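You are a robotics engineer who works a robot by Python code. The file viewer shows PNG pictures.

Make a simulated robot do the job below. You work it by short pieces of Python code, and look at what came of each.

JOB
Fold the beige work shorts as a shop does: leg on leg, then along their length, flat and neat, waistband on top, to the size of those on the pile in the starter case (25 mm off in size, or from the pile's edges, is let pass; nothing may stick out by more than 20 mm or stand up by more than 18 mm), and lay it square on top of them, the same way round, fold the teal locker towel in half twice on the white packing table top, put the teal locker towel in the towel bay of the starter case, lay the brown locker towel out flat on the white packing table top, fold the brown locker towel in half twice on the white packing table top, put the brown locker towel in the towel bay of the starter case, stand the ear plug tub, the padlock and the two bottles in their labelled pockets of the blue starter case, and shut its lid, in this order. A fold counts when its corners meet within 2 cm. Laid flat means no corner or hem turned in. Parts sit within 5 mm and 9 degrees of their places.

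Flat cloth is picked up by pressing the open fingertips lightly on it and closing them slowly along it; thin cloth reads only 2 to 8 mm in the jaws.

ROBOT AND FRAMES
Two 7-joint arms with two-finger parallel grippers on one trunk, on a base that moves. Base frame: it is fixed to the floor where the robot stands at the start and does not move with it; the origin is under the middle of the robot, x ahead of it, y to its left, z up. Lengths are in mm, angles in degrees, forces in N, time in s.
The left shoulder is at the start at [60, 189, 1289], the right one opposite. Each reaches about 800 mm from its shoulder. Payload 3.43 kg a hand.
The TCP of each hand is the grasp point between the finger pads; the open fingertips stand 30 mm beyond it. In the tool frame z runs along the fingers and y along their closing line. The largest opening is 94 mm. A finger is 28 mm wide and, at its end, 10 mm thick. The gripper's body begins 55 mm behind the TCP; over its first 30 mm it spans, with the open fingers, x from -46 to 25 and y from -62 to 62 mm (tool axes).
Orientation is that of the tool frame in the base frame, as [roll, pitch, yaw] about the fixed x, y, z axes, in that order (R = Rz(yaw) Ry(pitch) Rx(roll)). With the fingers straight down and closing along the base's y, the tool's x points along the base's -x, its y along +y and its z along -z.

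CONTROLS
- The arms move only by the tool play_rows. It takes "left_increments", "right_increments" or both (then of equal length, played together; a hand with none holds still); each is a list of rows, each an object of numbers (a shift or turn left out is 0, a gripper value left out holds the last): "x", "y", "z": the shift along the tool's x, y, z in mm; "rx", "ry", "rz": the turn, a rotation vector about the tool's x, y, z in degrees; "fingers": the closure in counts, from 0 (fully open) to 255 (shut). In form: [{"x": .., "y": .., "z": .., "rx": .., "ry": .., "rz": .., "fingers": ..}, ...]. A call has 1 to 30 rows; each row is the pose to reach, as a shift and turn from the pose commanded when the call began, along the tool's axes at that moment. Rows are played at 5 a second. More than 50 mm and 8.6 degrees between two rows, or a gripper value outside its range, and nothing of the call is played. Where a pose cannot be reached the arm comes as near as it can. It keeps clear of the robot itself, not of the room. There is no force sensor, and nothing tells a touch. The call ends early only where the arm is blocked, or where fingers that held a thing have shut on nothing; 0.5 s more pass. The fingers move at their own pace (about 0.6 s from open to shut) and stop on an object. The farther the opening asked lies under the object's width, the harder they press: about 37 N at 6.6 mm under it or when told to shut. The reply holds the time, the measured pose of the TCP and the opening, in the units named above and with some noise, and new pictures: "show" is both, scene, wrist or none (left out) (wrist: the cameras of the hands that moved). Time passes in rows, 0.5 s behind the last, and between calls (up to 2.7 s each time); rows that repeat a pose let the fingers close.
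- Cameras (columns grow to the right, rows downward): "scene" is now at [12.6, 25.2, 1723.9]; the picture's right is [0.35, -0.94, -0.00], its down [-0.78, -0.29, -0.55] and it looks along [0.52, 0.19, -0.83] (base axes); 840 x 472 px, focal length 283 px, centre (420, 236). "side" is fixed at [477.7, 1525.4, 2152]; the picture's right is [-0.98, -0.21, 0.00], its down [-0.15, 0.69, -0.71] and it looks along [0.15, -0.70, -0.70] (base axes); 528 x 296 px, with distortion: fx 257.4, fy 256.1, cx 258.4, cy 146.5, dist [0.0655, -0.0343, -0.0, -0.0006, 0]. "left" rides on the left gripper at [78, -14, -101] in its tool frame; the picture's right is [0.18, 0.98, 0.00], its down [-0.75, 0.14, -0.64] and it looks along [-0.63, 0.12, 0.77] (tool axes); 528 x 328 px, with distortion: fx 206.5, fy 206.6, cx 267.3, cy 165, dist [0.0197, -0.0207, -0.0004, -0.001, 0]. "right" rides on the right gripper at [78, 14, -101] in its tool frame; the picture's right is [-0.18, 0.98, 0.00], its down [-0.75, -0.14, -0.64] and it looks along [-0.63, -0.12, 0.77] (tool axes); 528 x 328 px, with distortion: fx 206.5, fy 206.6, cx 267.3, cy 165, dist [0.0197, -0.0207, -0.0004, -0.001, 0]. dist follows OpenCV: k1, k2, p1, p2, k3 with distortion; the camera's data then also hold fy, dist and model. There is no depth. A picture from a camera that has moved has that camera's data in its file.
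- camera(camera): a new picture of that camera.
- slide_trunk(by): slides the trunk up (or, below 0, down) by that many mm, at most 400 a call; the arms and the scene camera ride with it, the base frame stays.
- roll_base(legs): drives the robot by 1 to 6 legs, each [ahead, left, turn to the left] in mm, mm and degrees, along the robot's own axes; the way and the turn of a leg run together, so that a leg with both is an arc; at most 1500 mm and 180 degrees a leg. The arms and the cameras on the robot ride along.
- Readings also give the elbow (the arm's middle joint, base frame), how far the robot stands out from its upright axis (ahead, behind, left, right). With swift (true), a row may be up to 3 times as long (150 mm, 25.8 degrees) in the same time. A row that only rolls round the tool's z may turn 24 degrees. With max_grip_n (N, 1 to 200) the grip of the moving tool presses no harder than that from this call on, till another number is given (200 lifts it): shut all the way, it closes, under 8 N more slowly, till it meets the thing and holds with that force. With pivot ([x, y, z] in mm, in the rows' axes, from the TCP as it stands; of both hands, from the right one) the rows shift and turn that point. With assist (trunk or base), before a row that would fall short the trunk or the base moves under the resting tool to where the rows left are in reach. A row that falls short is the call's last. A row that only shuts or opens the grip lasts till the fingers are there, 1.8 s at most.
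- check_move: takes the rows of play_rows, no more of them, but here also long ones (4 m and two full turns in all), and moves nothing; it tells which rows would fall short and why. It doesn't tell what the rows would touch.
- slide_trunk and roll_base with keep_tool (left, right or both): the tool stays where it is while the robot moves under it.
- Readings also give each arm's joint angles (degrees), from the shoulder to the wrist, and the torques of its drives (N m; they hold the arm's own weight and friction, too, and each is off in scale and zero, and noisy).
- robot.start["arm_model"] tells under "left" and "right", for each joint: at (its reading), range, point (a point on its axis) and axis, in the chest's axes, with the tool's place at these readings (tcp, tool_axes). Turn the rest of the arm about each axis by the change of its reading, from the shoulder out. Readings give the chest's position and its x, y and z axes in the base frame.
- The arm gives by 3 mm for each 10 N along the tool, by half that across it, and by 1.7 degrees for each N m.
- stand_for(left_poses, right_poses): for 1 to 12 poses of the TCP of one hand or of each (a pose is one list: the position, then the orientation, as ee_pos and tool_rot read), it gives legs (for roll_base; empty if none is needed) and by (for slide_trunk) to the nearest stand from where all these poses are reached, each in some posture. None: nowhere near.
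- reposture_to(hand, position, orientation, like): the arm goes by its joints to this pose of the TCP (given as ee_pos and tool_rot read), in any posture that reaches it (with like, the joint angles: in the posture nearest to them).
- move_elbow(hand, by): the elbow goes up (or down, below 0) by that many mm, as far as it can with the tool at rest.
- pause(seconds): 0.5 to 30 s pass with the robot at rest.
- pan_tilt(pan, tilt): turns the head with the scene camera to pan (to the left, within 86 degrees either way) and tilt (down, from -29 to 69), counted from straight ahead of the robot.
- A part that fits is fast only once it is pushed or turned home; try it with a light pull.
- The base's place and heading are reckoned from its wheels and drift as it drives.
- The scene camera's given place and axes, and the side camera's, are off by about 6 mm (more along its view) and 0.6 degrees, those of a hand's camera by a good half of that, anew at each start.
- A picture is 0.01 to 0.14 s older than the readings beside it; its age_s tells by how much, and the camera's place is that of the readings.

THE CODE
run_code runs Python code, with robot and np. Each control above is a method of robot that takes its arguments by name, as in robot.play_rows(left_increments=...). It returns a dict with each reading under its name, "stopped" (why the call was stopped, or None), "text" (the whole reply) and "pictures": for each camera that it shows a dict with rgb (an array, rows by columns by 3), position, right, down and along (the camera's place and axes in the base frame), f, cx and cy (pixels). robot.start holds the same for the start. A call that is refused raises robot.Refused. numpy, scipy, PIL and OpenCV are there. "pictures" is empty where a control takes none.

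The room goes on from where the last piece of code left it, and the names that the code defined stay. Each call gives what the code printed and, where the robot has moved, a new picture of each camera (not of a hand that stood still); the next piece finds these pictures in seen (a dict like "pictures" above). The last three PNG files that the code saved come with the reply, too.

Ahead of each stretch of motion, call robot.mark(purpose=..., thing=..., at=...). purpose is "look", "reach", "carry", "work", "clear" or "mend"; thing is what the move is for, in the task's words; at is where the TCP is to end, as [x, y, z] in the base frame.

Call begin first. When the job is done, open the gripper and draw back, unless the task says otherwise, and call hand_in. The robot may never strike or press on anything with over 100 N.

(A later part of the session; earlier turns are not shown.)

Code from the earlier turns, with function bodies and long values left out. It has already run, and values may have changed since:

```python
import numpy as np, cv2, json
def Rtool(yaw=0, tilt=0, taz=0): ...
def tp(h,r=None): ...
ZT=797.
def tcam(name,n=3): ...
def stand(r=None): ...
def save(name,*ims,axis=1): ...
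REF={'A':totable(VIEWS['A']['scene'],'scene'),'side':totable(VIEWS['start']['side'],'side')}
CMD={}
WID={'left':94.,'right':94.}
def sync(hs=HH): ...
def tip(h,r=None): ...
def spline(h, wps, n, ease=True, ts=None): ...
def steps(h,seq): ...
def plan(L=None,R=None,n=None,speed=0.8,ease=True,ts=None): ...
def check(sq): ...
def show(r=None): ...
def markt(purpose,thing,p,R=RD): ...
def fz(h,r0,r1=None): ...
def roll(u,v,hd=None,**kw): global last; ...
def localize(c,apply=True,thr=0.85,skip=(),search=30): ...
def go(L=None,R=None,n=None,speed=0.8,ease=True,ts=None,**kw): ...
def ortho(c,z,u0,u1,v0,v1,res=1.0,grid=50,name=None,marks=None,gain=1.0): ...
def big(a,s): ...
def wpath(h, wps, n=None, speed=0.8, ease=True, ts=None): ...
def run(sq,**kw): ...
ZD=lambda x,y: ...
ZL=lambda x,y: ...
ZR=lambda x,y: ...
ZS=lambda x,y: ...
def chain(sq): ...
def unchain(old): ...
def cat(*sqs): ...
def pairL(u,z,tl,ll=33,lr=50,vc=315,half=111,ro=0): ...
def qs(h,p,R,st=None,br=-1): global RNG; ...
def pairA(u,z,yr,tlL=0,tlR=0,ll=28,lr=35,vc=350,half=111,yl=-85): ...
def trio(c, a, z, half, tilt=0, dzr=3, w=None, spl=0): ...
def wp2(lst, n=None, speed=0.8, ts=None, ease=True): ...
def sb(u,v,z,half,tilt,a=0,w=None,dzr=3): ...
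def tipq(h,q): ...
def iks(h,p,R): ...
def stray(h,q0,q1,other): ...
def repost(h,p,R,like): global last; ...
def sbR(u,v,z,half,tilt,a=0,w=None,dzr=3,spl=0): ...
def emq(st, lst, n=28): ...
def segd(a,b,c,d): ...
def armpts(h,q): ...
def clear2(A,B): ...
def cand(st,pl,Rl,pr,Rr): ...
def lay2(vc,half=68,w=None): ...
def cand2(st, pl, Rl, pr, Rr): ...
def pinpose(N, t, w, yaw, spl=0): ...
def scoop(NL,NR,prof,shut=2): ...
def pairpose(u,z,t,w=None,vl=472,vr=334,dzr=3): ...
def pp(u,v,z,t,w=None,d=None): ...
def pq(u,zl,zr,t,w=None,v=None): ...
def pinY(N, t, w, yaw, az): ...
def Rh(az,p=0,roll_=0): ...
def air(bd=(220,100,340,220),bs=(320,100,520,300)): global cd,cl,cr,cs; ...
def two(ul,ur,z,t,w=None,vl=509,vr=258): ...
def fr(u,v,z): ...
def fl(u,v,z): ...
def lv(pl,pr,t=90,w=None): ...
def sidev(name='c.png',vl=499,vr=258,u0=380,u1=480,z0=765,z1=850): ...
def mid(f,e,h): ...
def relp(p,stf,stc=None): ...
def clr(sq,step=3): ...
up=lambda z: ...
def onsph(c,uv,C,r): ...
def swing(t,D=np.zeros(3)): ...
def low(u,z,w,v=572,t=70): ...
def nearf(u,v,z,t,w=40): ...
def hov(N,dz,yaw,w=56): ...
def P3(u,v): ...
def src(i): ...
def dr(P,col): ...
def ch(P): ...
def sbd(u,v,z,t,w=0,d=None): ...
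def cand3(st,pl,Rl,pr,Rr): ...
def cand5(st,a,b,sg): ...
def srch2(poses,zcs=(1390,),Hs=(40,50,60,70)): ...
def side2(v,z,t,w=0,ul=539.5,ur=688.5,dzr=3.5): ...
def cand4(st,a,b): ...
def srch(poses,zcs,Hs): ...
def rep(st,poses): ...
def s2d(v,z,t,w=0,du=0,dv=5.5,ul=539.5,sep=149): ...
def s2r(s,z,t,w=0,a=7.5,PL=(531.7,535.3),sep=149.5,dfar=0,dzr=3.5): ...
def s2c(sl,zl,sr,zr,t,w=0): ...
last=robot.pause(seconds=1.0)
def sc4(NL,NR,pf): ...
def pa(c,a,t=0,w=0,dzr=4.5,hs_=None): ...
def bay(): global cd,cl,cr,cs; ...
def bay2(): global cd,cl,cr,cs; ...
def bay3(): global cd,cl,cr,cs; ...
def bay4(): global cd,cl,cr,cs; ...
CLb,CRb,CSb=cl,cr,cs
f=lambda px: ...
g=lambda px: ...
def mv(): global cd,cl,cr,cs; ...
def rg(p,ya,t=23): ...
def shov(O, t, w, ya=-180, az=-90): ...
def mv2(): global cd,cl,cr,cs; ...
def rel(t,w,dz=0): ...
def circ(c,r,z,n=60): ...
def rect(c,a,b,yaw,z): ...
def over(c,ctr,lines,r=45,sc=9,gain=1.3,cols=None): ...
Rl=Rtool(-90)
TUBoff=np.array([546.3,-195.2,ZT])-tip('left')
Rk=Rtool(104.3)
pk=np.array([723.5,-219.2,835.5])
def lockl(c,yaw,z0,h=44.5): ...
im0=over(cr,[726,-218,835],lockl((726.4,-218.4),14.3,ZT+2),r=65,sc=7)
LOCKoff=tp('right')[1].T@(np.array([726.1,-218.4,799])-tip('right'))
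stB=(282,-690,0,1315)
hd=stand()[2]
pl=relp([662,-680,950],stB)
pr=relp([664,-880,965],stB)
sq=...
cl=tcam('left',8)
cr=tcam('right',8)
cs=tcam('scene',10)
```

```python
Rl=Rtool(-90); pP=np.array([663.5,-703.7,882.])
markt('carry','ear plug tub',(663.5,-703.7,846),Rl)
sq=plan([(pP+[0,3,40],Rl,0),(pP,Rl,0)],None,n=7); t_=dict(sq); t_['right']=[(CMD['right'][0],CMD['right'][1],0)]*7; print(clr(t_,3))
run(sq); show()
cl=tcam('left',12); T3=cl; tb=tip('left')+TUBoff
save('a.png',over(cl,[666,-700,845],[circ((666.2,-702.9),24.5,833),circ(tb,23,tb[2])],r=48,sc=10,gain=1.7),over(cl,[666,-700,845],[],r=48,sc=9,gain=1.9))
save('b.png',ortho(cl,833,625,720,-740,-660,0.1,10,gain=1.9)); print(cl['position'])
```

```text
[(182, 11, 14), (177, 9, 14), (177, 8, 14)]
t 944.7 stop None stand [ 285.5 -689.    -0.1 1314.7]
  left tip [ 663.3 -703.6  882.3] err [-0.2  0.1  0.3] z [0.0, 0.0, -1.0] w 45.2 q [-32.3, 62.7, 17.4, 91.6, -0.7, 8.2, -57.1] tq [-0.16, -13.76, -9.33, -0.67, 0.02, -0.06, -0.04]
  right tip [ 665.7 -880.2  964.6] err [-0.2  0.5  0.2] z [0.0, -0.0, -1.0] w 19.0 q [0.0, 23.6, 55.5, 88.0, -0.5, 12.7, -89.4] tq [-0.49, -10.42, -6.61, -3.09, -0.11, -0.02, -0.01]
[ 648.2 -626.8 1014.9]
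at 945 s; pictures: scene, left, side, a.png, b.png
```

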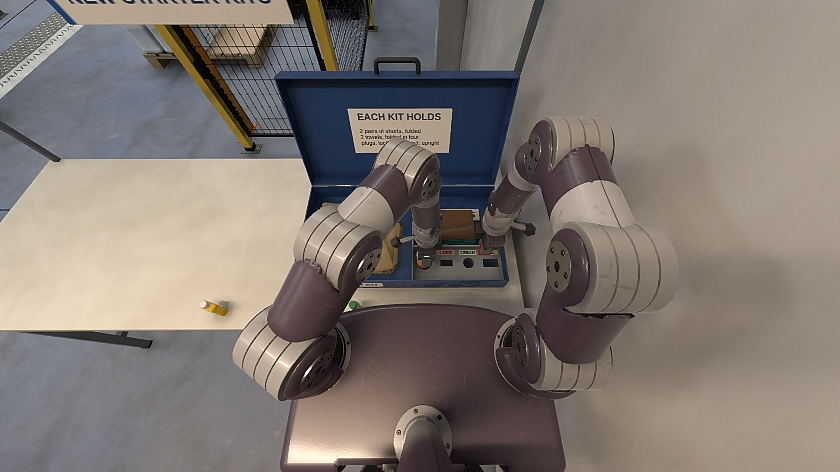

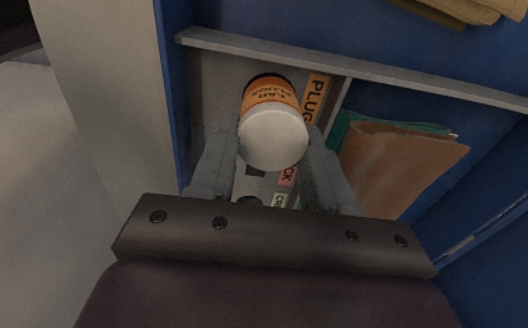

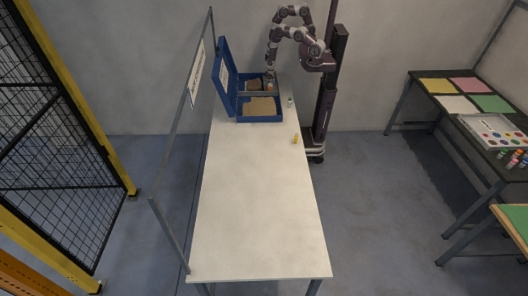

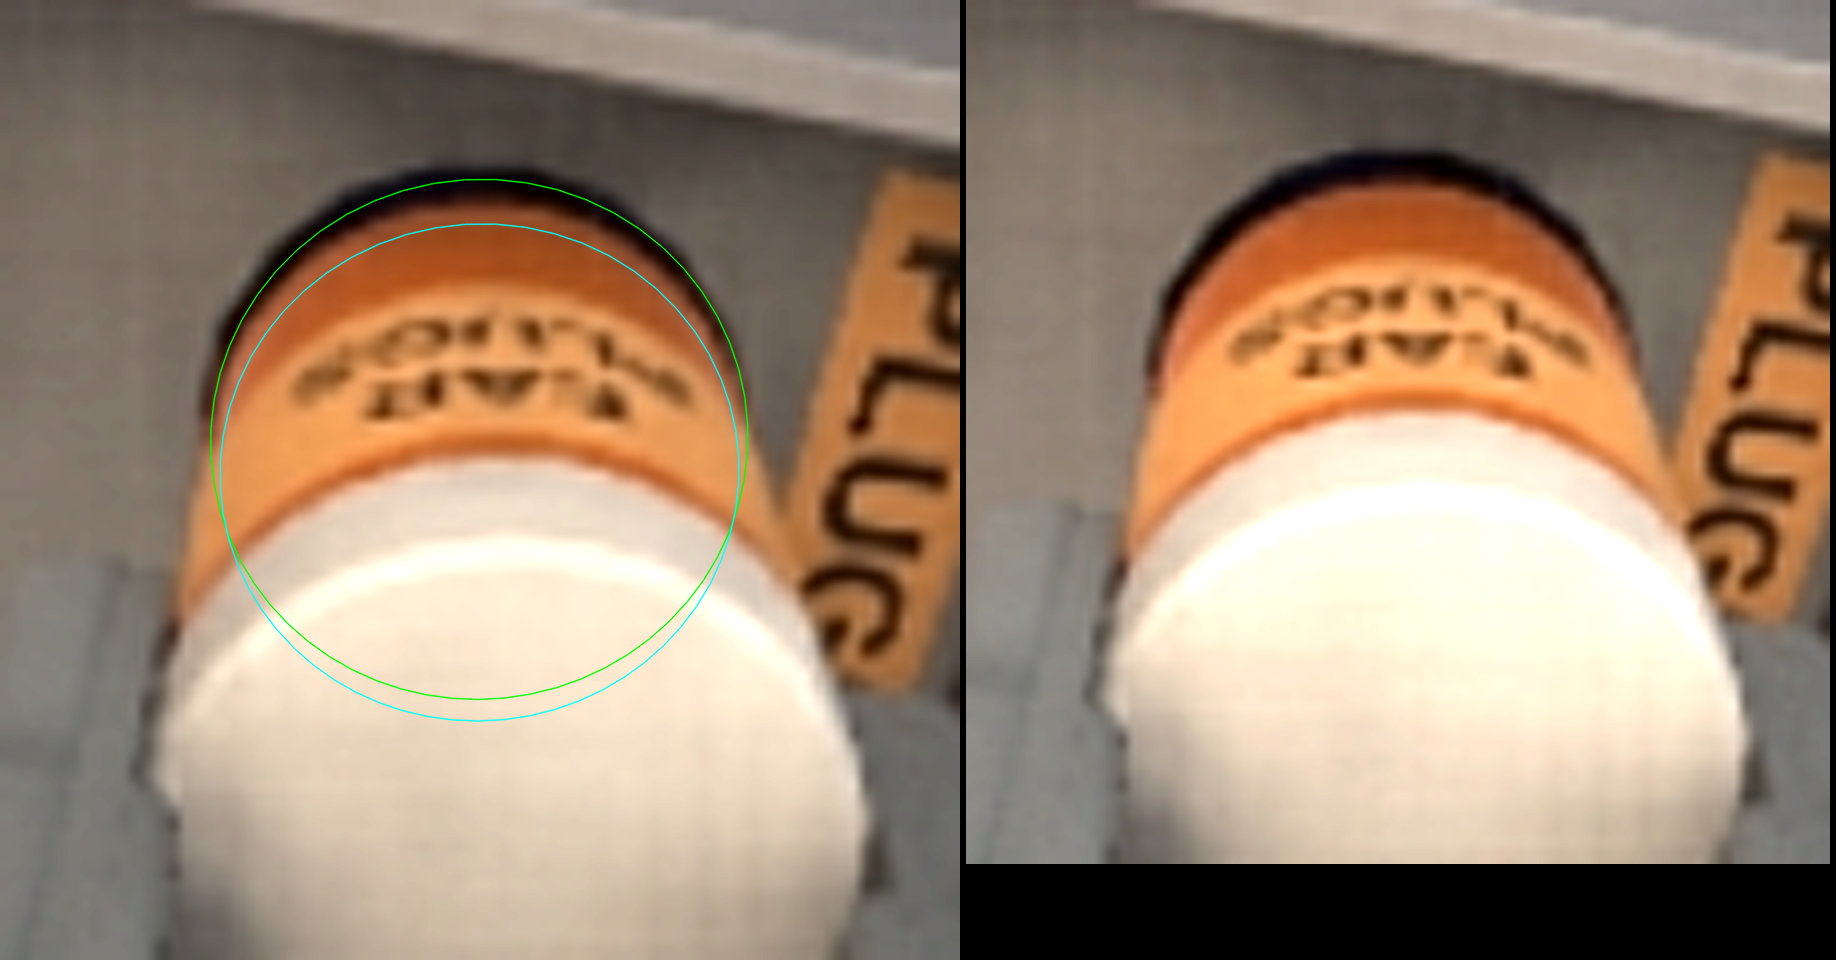

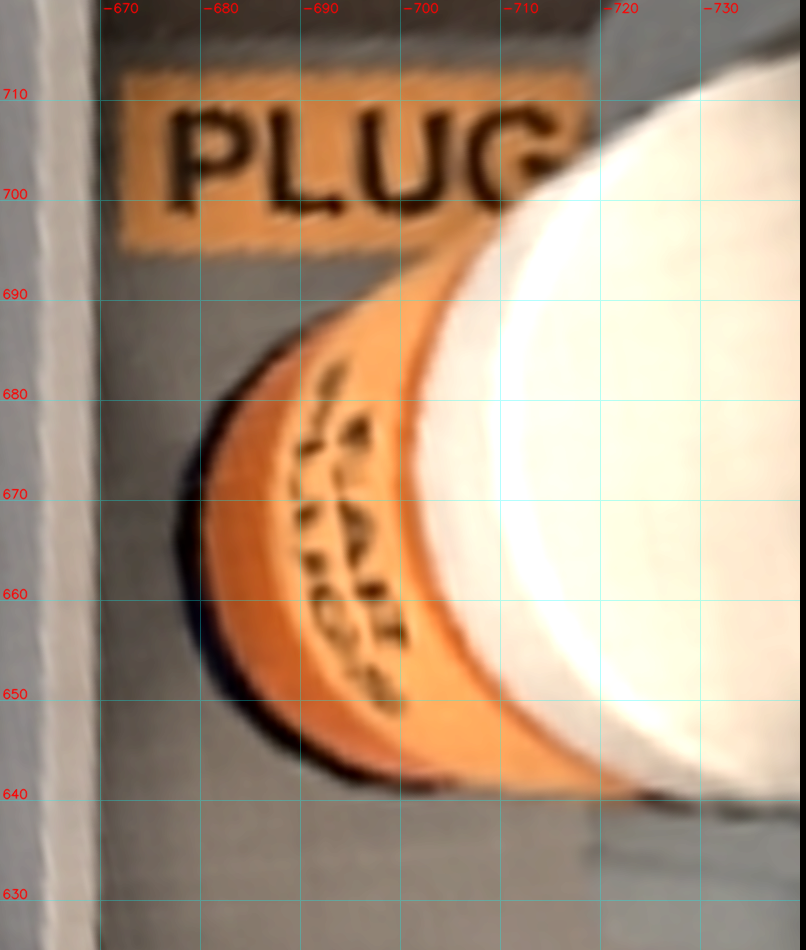

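```python
r0=last; pP=np.array([663.1,-703.9,868.])
go([(pP,Rl,0)],None,n=4); show(); print(fz('left',r0))
cl=tcam('left',6); save('a.png',over(cl,[666,-700,835],[],r=55,sc=8,gain=1.8))
```

```text
t 945.8 stop None stand [ 285.5 -689.    -0.1 1314.8]
  left tip [ 663.5 -704.   869.2] err [ 0.4 -0.1  1.2] z [0.0, -0.0, -1.0] w 45.2 q [-32.3, 65.0, 17.5, 89.7, -0.5, 7.6, -57.2] tq [-0.26, -12.72, -8.12, -0.15, -0.05, 0.13, 0.11]
  right tip [ 665.7 -880.3  964.7] err [-0.2  0.4  0.3] z [0.0, -0.0, -1.0] w 19.0 q [0.0, 23.6, 55.5, 87.9, -0.5, 12.7, -89.4] tq [-0.92, -10.4, -6.73, -2.98, -0.1, 0.05, -0.01]
(np.float64(3.5156182054803335), [-0.1, 1.04, 1.21, 0.52, -0.07, 0.19, 0.15])
at 946 s; pictures: scene, left, side, a.png
```

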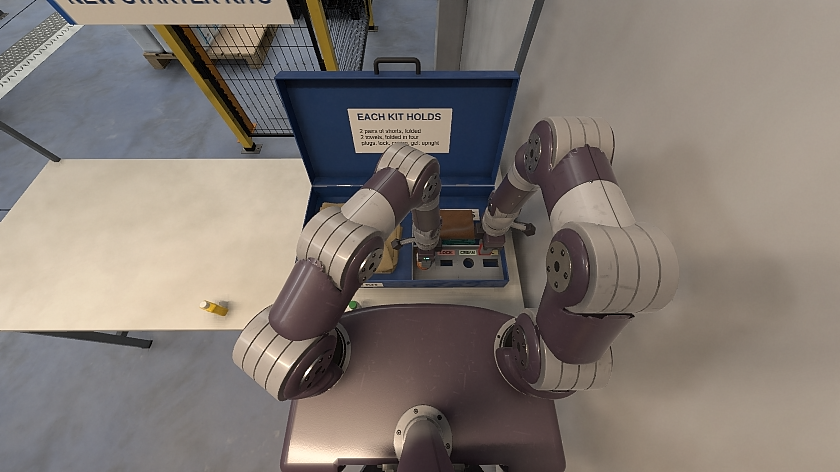

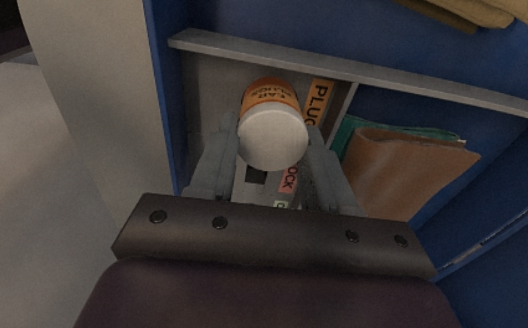

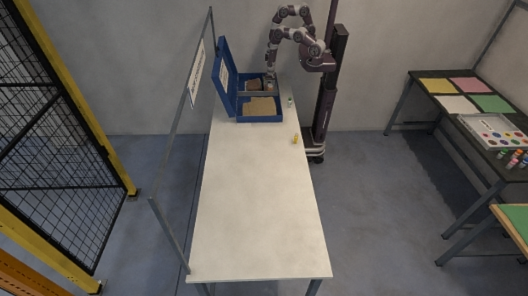

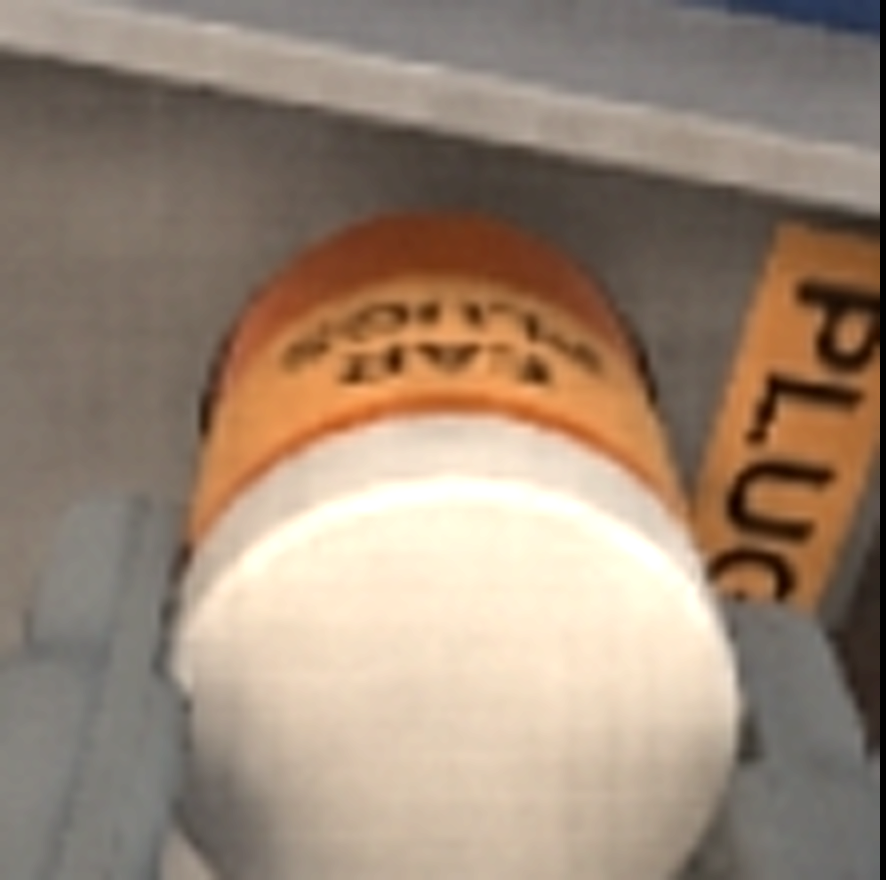

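```python
cl=tcam('left',12); T4=cl
save('a.png',ortho(cl,828,625,720,-740,-660,0.1,10,gain=1.9),ortho(T3,828,625,720,-740,-660,0.1,10,gain=1.9)); print(cl['position'])
```

```text
[ 647.8 -627.3 1001.6]
at 946 s; pictures: a.png
```

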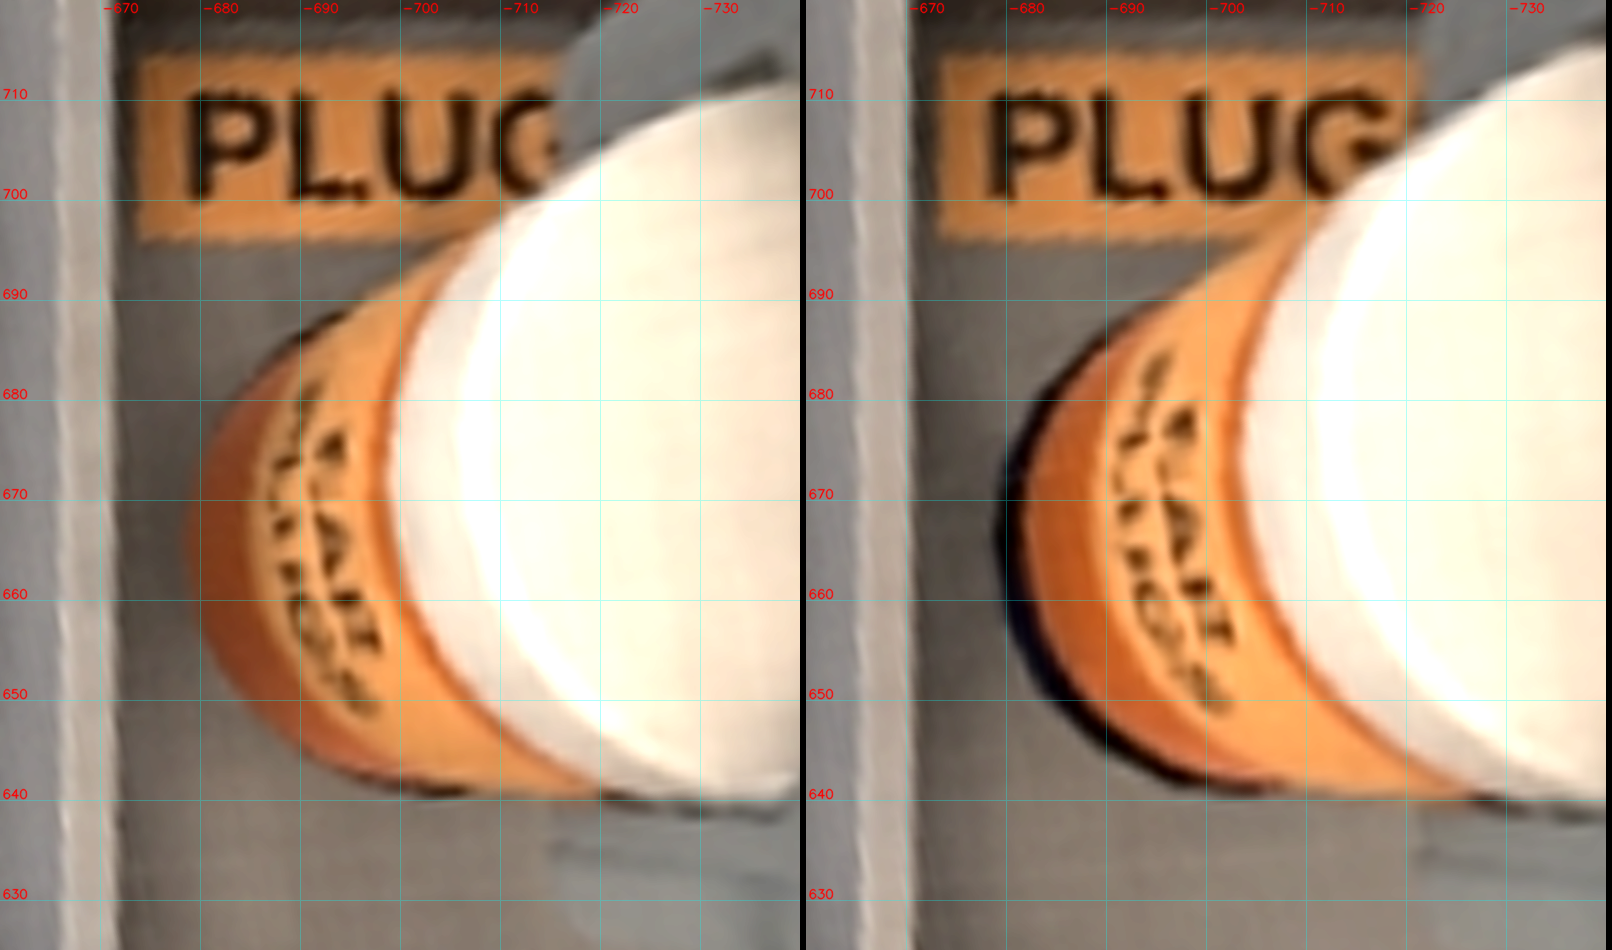

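```python
pP=np.array([663.2,-706.1,848.])
sq={'left':[(np.array([663.2,-705,871.]),Rl,0),(np.array([663.2,-706.1,870.5]),Rl,0),(np.array([663.2,-706.1,866.]),Rl,0),(np.array([663.2,-706.1,861.]),Rl,0)]}
run(sq); f,_=fz('left',r0); print(f,tip('left')-CMD['left'][0])
if f<3 and tip('left')[2]<862.2:
    go([(pP,Rl,0)],None,n=4); print(fz('left',r0),tip('left')-CMD['left'][0])
cl=tcam('left',6); save('a.png',over(cl,[666,-700,835],[],r=55,sc=8,gain=1.8)); show()
```

```text
-0.7348237044429614 [-0.2  0.3  0.1]
(np.float64(-1.9117838705932602), [-0.56, -0.98, -0.06, -0.02, -0.1, 0.06, 0.14]) [-0.5  0.7  0.1]
t 947.9 stop None stand [ 285.5 -689.    -0.1 1314.7]
  left tip [ 662.7 -705.4  848.1] err [-0.5  0.7  0.1] z [0.0, 0.0, -1.0] w 45.2 q [-32.6, 68.8, 17.5, 86.3, -0.8, 7.2, -56.6] tq [-0.72, -14.74, -9.39, -0.69, -0.08, 0.0, 0.1]
  right tip [ 665.6 -880.3  964.8] err [-0.3  0.4  0.4] z [0.0, -0.0, -1.0] w 19.0 q [0.0, 23.6, 55.5, 88.0, -0.5, 12.7, -89.4] tq [-0.83, -10.39, -6.87, -2.85, -0.13, 0.09, -0.02]
at 948 s; pictures: scene, left, side, a.png
```

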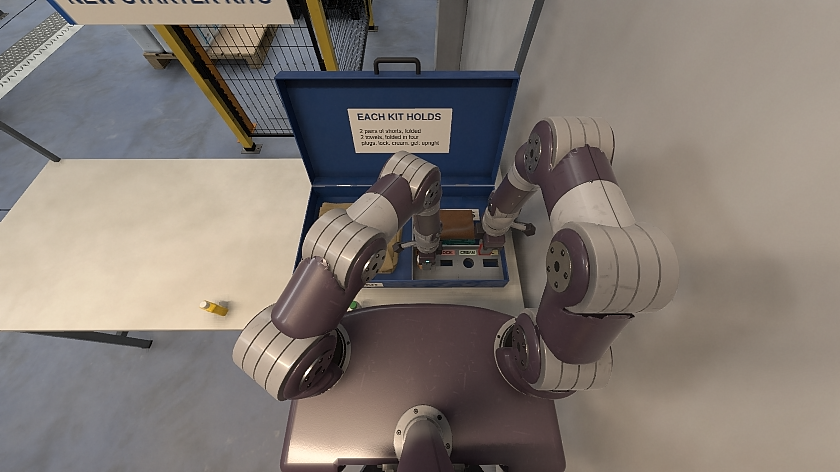

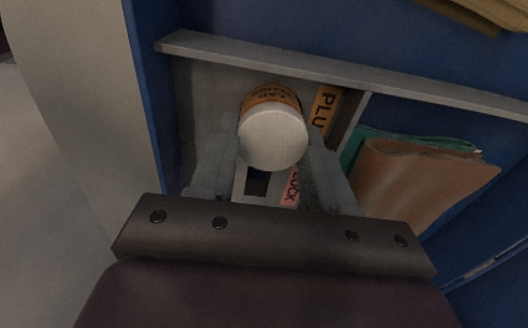

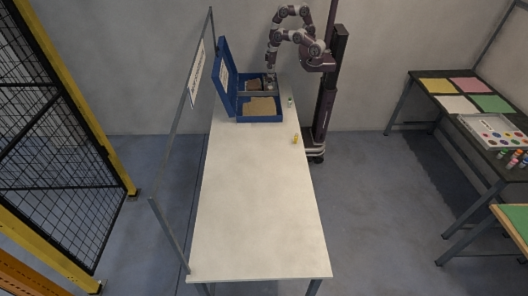

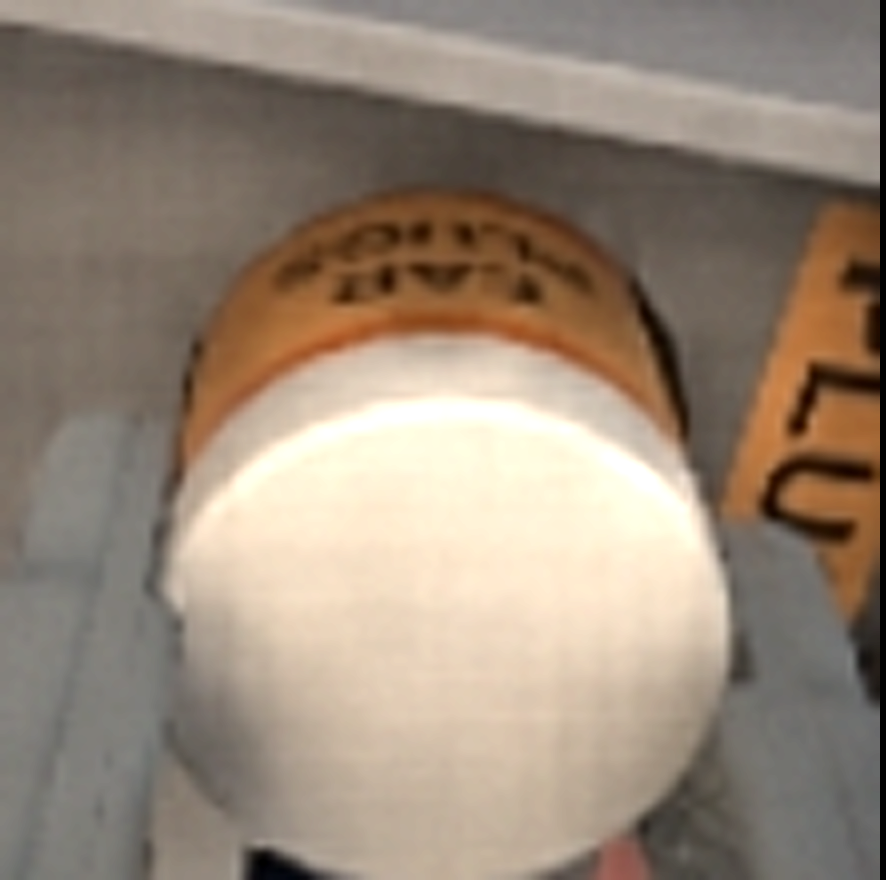

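```python
r1=last
for z in(844.5,842,839.5):
    run({'left':[(np.array([663.4,-706.3,z]),Rl,0)]}); f,_=fz('left',r1); e=tip('left')[2]-z; print(z,f,e)
    if f>2.5 or e>1.0: break
show()
```

```text
844.5 1.0155915431053033 -0.09995430739888889
842 5.879507342434072 2.1000456926011566
t 948.9 stop None stand [ 285.5 -689.    -0.1 1315. ]
  left tip [ 663.4 -706.2  844.1] err [-0.   0.1  2.1] z [0.0, 0.0, -1.0] w 45.2 q [-32.6, 69.7, 17.4, 85.4, -1.1, 7.4, -56.4] tq [-0.58, -12.07, -8.58, -0.82, -0.21, -0.07, 0.32]
  right tip [ 665.2 -880.4  965. ] err [-0.7  0.3  0.6] z [0.0, -0.0, -1.0] w 19.0 q [0.0, 23.6, 55.5, 87.9, -0.5, 12.7, -89.4] tq [-0.82, -10.93, -6.32, -2.56, -0.15, 0.03, -0.02]
at 949 s; pictures: scene, left, side
```

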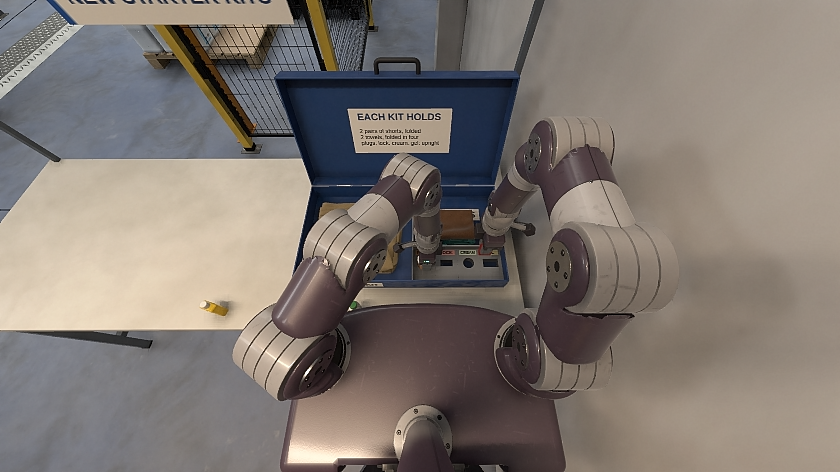

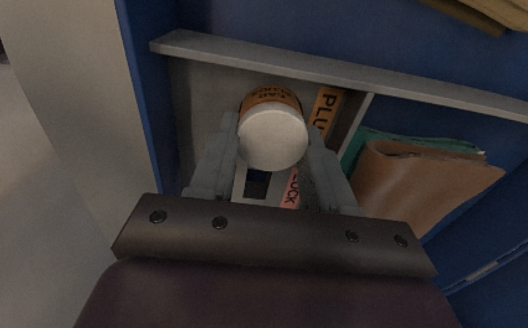

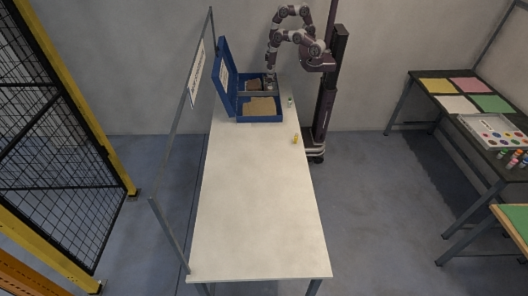

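```python
st=stand()
for z in(880,940,1010):
    print(z,qs('left',[500,-485,z],Rl,br=-1),qs('left',[500,-485,z],Rl,br=1))
for z in(880,980): print('pocket',z,qs('left',[663,-856,z],Rl,br=1))
sq=plan([((663,-706,900),Rl,62),((640,-640,960),Rl,56),((500,-485,945),Rl,52),((500,-485,880),Rl,52)],None,speed=0.9)
print(len(sq['left']),check(sq))
cs=tcam('scene',8)
for k in('start','P1r'): print(k,REF[k]['position'])
save('a.png',ortho(REF['start'],ZT,450,570,-540,-430,0.2,10,gain=1.2),ortho(REF['start'],897,450,570,-540,-430,0.2,10,gain=1.2),ortho(cs,897,450,570,-540,-430,0.2,10,gain=1.2))
```

```text
880 [[6, 14, 94, 84, 0, -12, -96], [6, 49, 49, 114, 0, -32, -96], [6, 82, -2, 145, 0, -44, -96]] None
940 [[6, -6, 93, 97, 0, -4, -96], [6, 29, 56, 120, 0, -25, -96], [6, 61, 11, 147, 0, -39, -96]] None
1010 [[6, -12, 74, 118, 0, 0, -96], [6, 11, 50, 132, 0, -14, -96], [6, 32, 26, 146, 0, -24, -96]] [[6, -15, 77, 117, 0, 2, -96], [6, -15, 77, 117, 0, 2, -96], [6, -15, 77, 117, 0, 2, -96]]
pocket 880 [[-48, 64, 42, 37, 0, 37, -42], [-48, 79, 3, 70, 0, 29, -42], [-48, 90, -21, 82, 0, 28, -42]]
pocket 980 [[-48, 44, 50, 42, 0, 44, -42], [-48, 61, 7, 79, 0, 34, -42], [-48, 76, -23, 94, 0, 33, -42]]
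17 every row is in reach
start [  23.6   24.5 1715.8]
P1r [ 743.6 -820.6 1143.6]
at 949 s; pictures: scene, side, a.png
```

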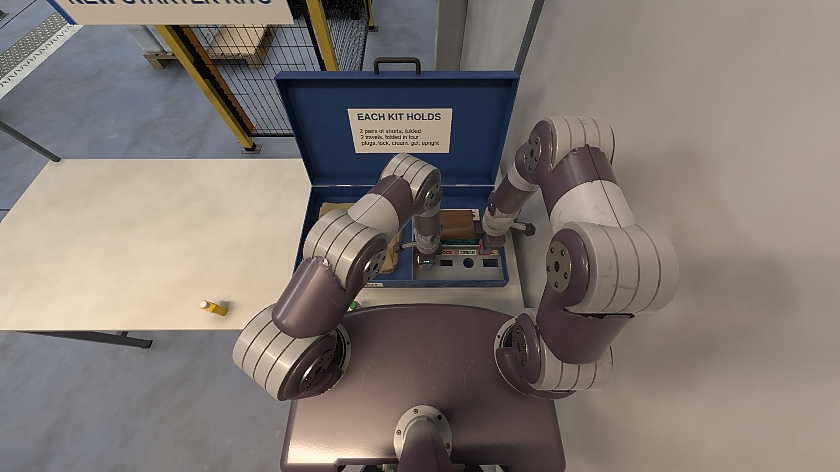

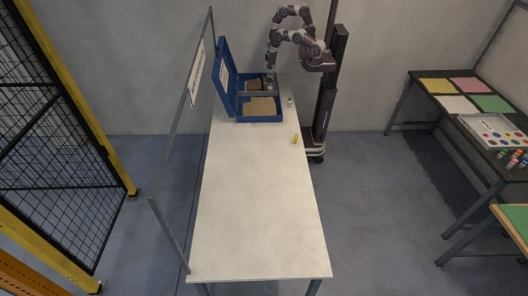

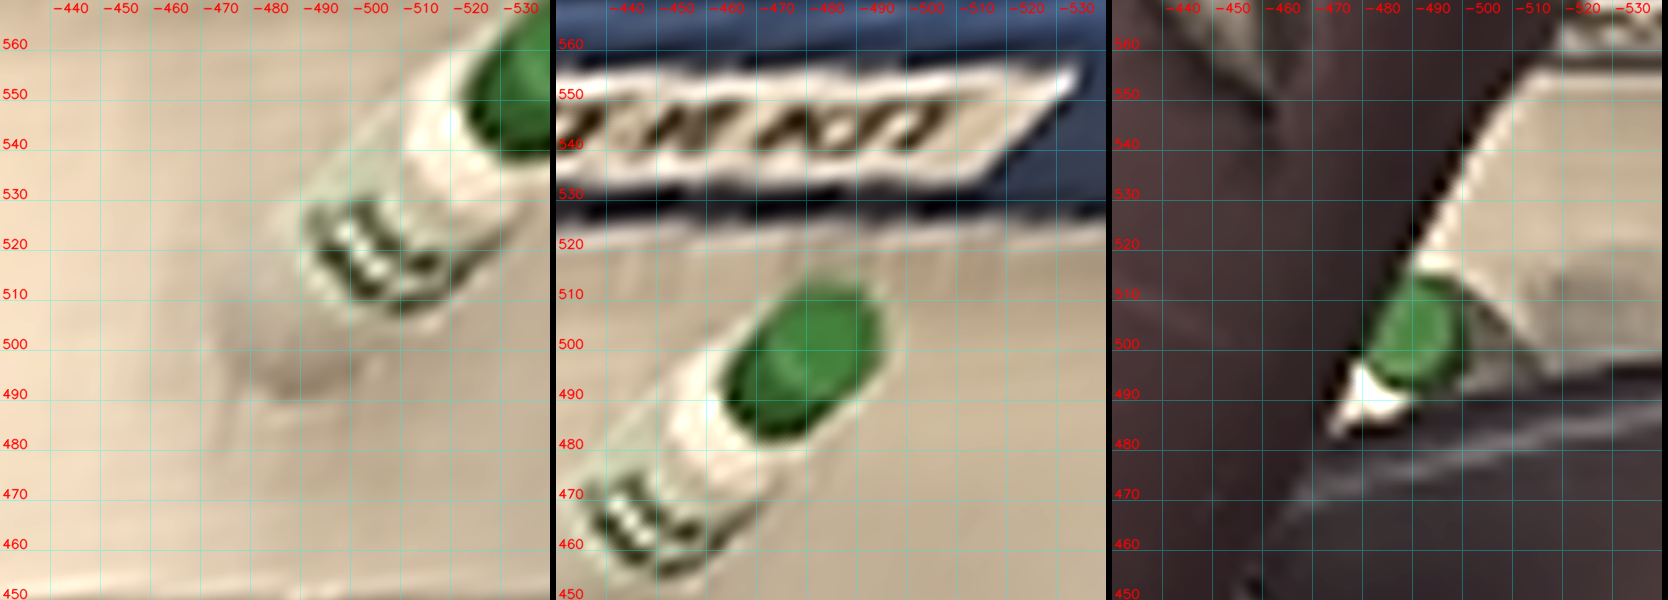

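```python
Rr9=Rtool(90); pL=np.array([672.9,-772,876.])
markt('clear','ear plug tub',(663,-706,900),Rl)
p0=np.array([663.4,-706.3,844.])
s0={'left':[(p0,Rl,56),(p0+[0,0,2],Rl,62)]}; run(s0)
markt('carry','padlock',(672.9,-772,841),Rr9)
sl=wpath('left',[(p0+[0,0,52],-90,0,62),((640,-640,945),-90,0,56),((540,-515,950),-90,0,52),((502,-490,935),-90,0,50)],n=16)
sr=spline('right',[((667,-872,958),Rr9,0),((672,-790,915),Rr9,0),(pL,Rr9,0)],16,True,[0.3,0.72,1])
sq={'left':sl,'right':sr}; print(steps('left',sl),clr(sq,2),check(sq)[:150]); run(sq); show()
cl=tcam('left',10); cr=tcam('right',12); K3=cr; C1=cl
lb=tip('right')+tp('right')[1]@LOCKoff
save('a.png',over(cr,[675,-772,840],[rect(np.array([675.4,-771.5]),24,42,0,831),rect(lb,18.6,37.2,0,lb[2])],r=50,sc=9,gain=1.7),ortho(cr,831,645,725,-810,-730,0.1,10,gain=1.7))
save('b.png',ortho(cl,ZT+1,470,540,-530,-460,0.1,10,gain=1.3),ortho(cl,893,470,540,-530,-460,0.1,10,gain=1.3)); print(cl['position'],cr['position'])
```

```text
0.6139565640995539 [(174, 9, 14), (175, 9, 12), (213, 5, 13), (229, -3, 12), (243, -12, 11), (268, -22, 12), (290, -30, 12), (307, -38, 11)] every row is in reach
t 954.0 stop None stand [ 285.5 -689.    -0.1 1318.7]
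  left tip [ 502.  -489.3  934. ] err [ 0.   0.7 -1. ] z [-0.01, -0.0, -1.0] w 51.0 q [4.5, 42.8, 40.7, 127.7, -0.2, -31.1, -94.3] tq [-0.82, -8.59, -5.03, 2.32, -0.01, 0.02, 0.07]
  right tip [ 672.3 -770.9  876.4] err [-0.6  1.1  0.4] z [0.0, -0.0, -1.0] w 19.0 q [-18.3, 44.3, 55.3, 69.9, -0.1, 10.3, -71.6] tq [-1.04, -13.02, -5.27, -2.2, -0.01, 0.03, -0.05]
[ 487.5 -412.1 1066.3] [ 656.4 -847.9 1006.5]
at 954 s; pictures: scene, right, left, side, a.png, b.png
```

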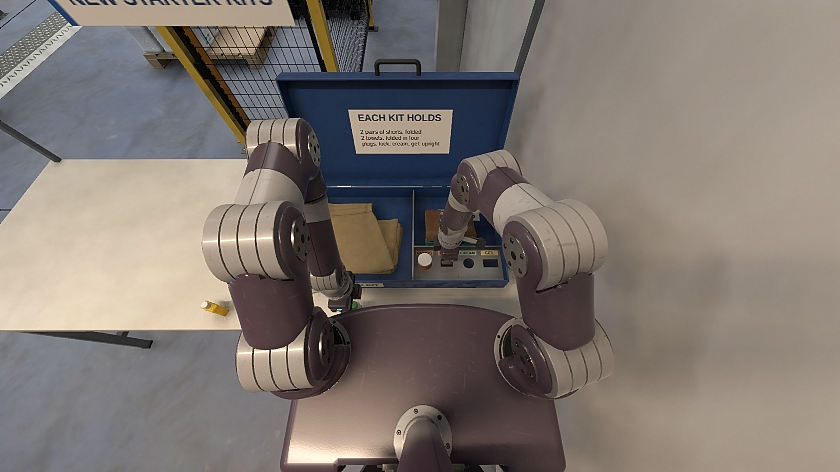

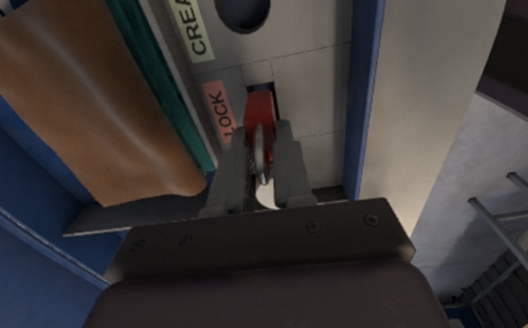

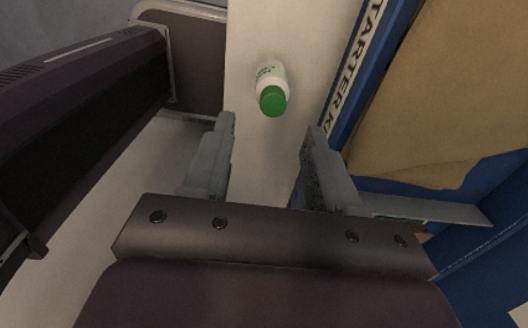

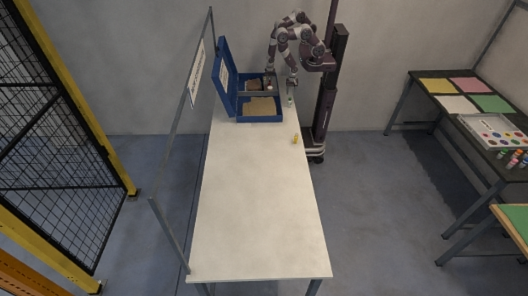

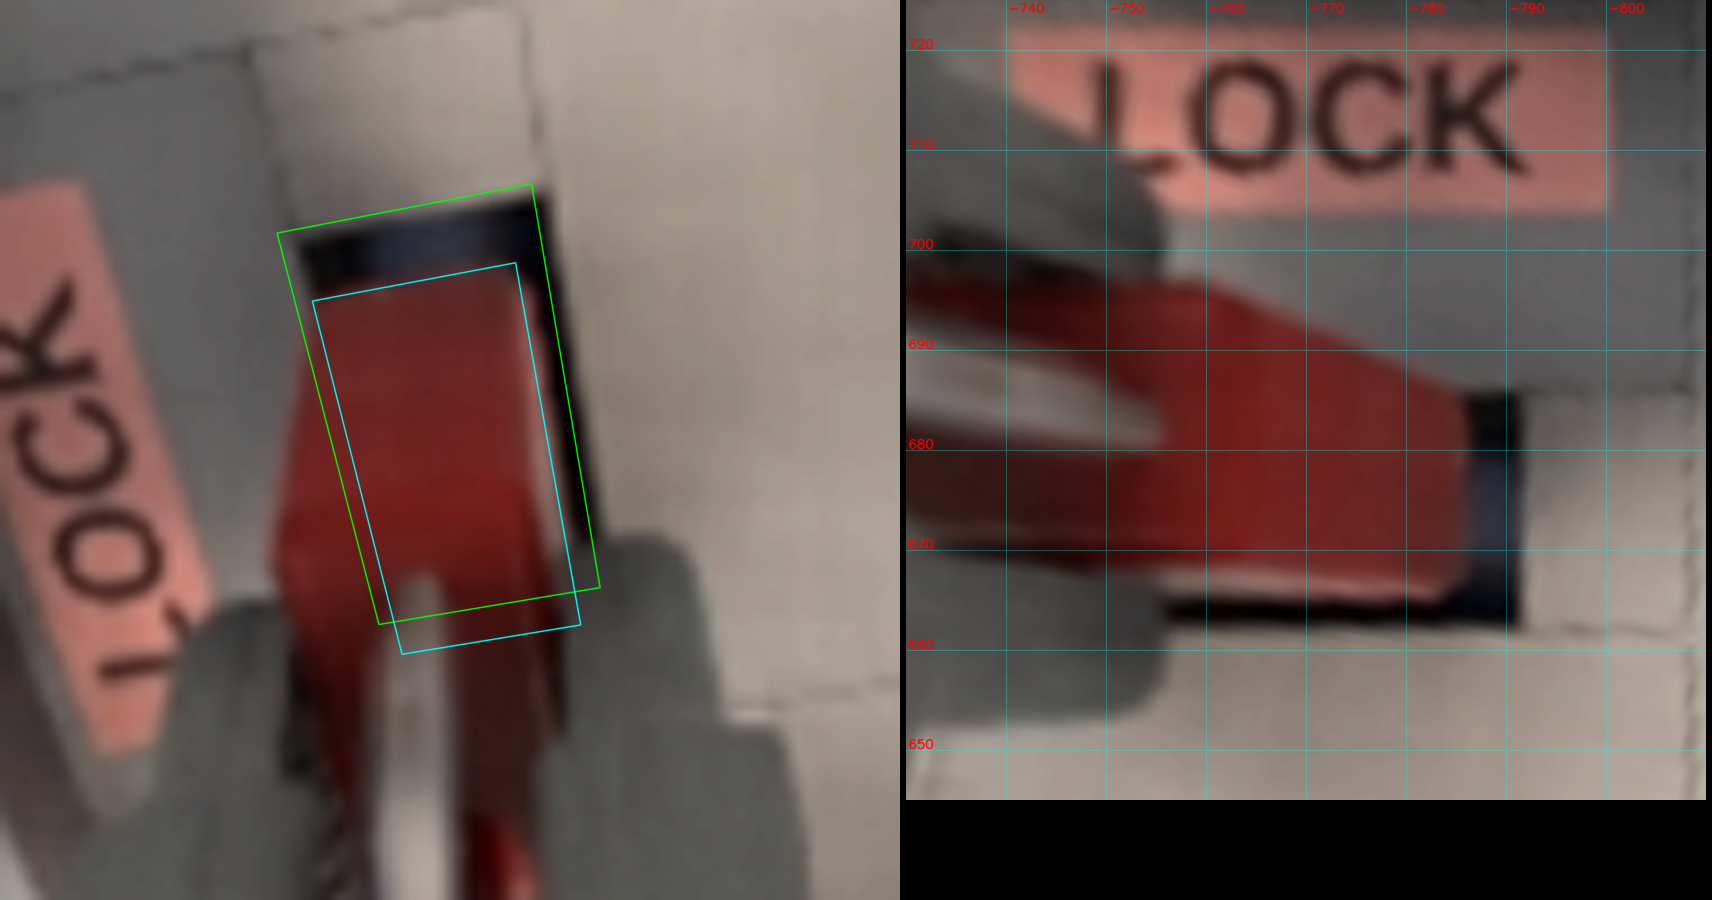

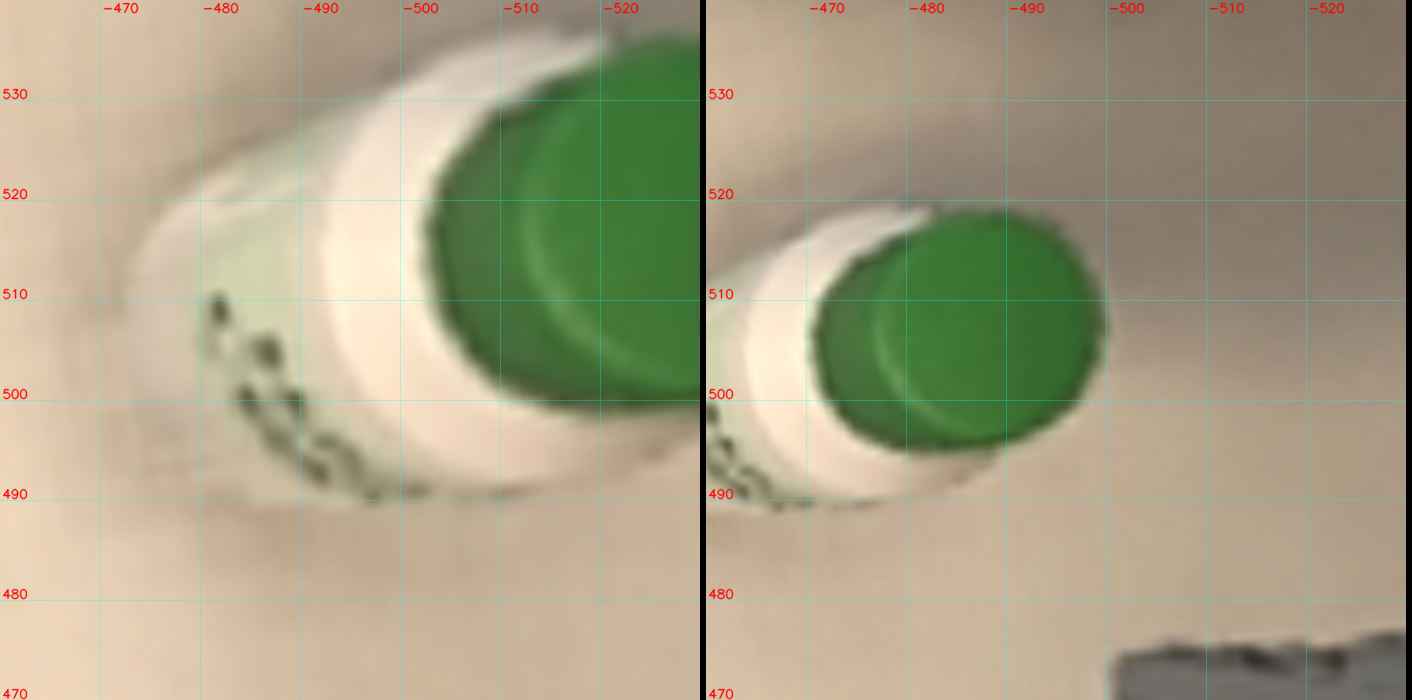

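```python
pc=np.array([504.3,-488.8,849.]); r0=last
sl=wpath('left',[(pc+[0,0,40],-90,0,50)],n=5)
sr=spline('right',[((672.8,-771.8,858),Rr9,0)],5)
run({'left':sl,'right':sr}); f=fz('right',r0)[0]; e=tip('right')-CMD['right'][0]; print(f,e)
if e[2]<1.2:
    run({'left':wpath('left',[(pc,-90,0,50)],n=5),'right':spline('right',[((672.8,-771.8,841.5),Rr9,0)],5)})
    print(fz('right',r0),tip('right')-CMD['right'][0])
show()
cl=tcam('left',8); cr=tcam('right',8)
save('a.png',over(cr,[675,-772,840],[],r=50,sc=8,gain=1.7),over(cl,[506,-489,850],[circ((506.3,-488.8),16.5,ZT+1),circ((506.3,-488.8),11.5,892)],r=75,sc=6))
```

```text
-1.3189192588804364 [-0.2  1.  -0.3]
(np.float64(-1.1397012761527245), [0.27, -0.33, -0.3, -0.24, -0.1, 0.05, 0.04]) [-0.4  0.8  0.1]
t 956.9 stop None stand [ 285.5 -689.    -0.1 1318.8]
  left tip [ 504.1 -488.9  848.3] err [-0.2 -0.1 -0.7] z [-0.01, -0.0, -1.0] w 51.0 q [4.6, 59.9, 43.7, 110.4, -0.2, -33.9, -94.4] tq [-0.58, -9.93, -3.85, 2.79, 0.04, -0.05, 0.06]
  right tip [ 672.4 -771.   841.6] err [-0.4  0.8  0.1] z [0.0, -0.0, -1.0] w 19.0 q [-18.2, 52.0, 54.3, 64.6, -0.2, 8.9, -71.6] tq [-0.77, -13.35, -5.57, -2.44, -0.11, 0.08, -0.01]
at 957 s; pictures: scene, right, left, side, a.png
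```

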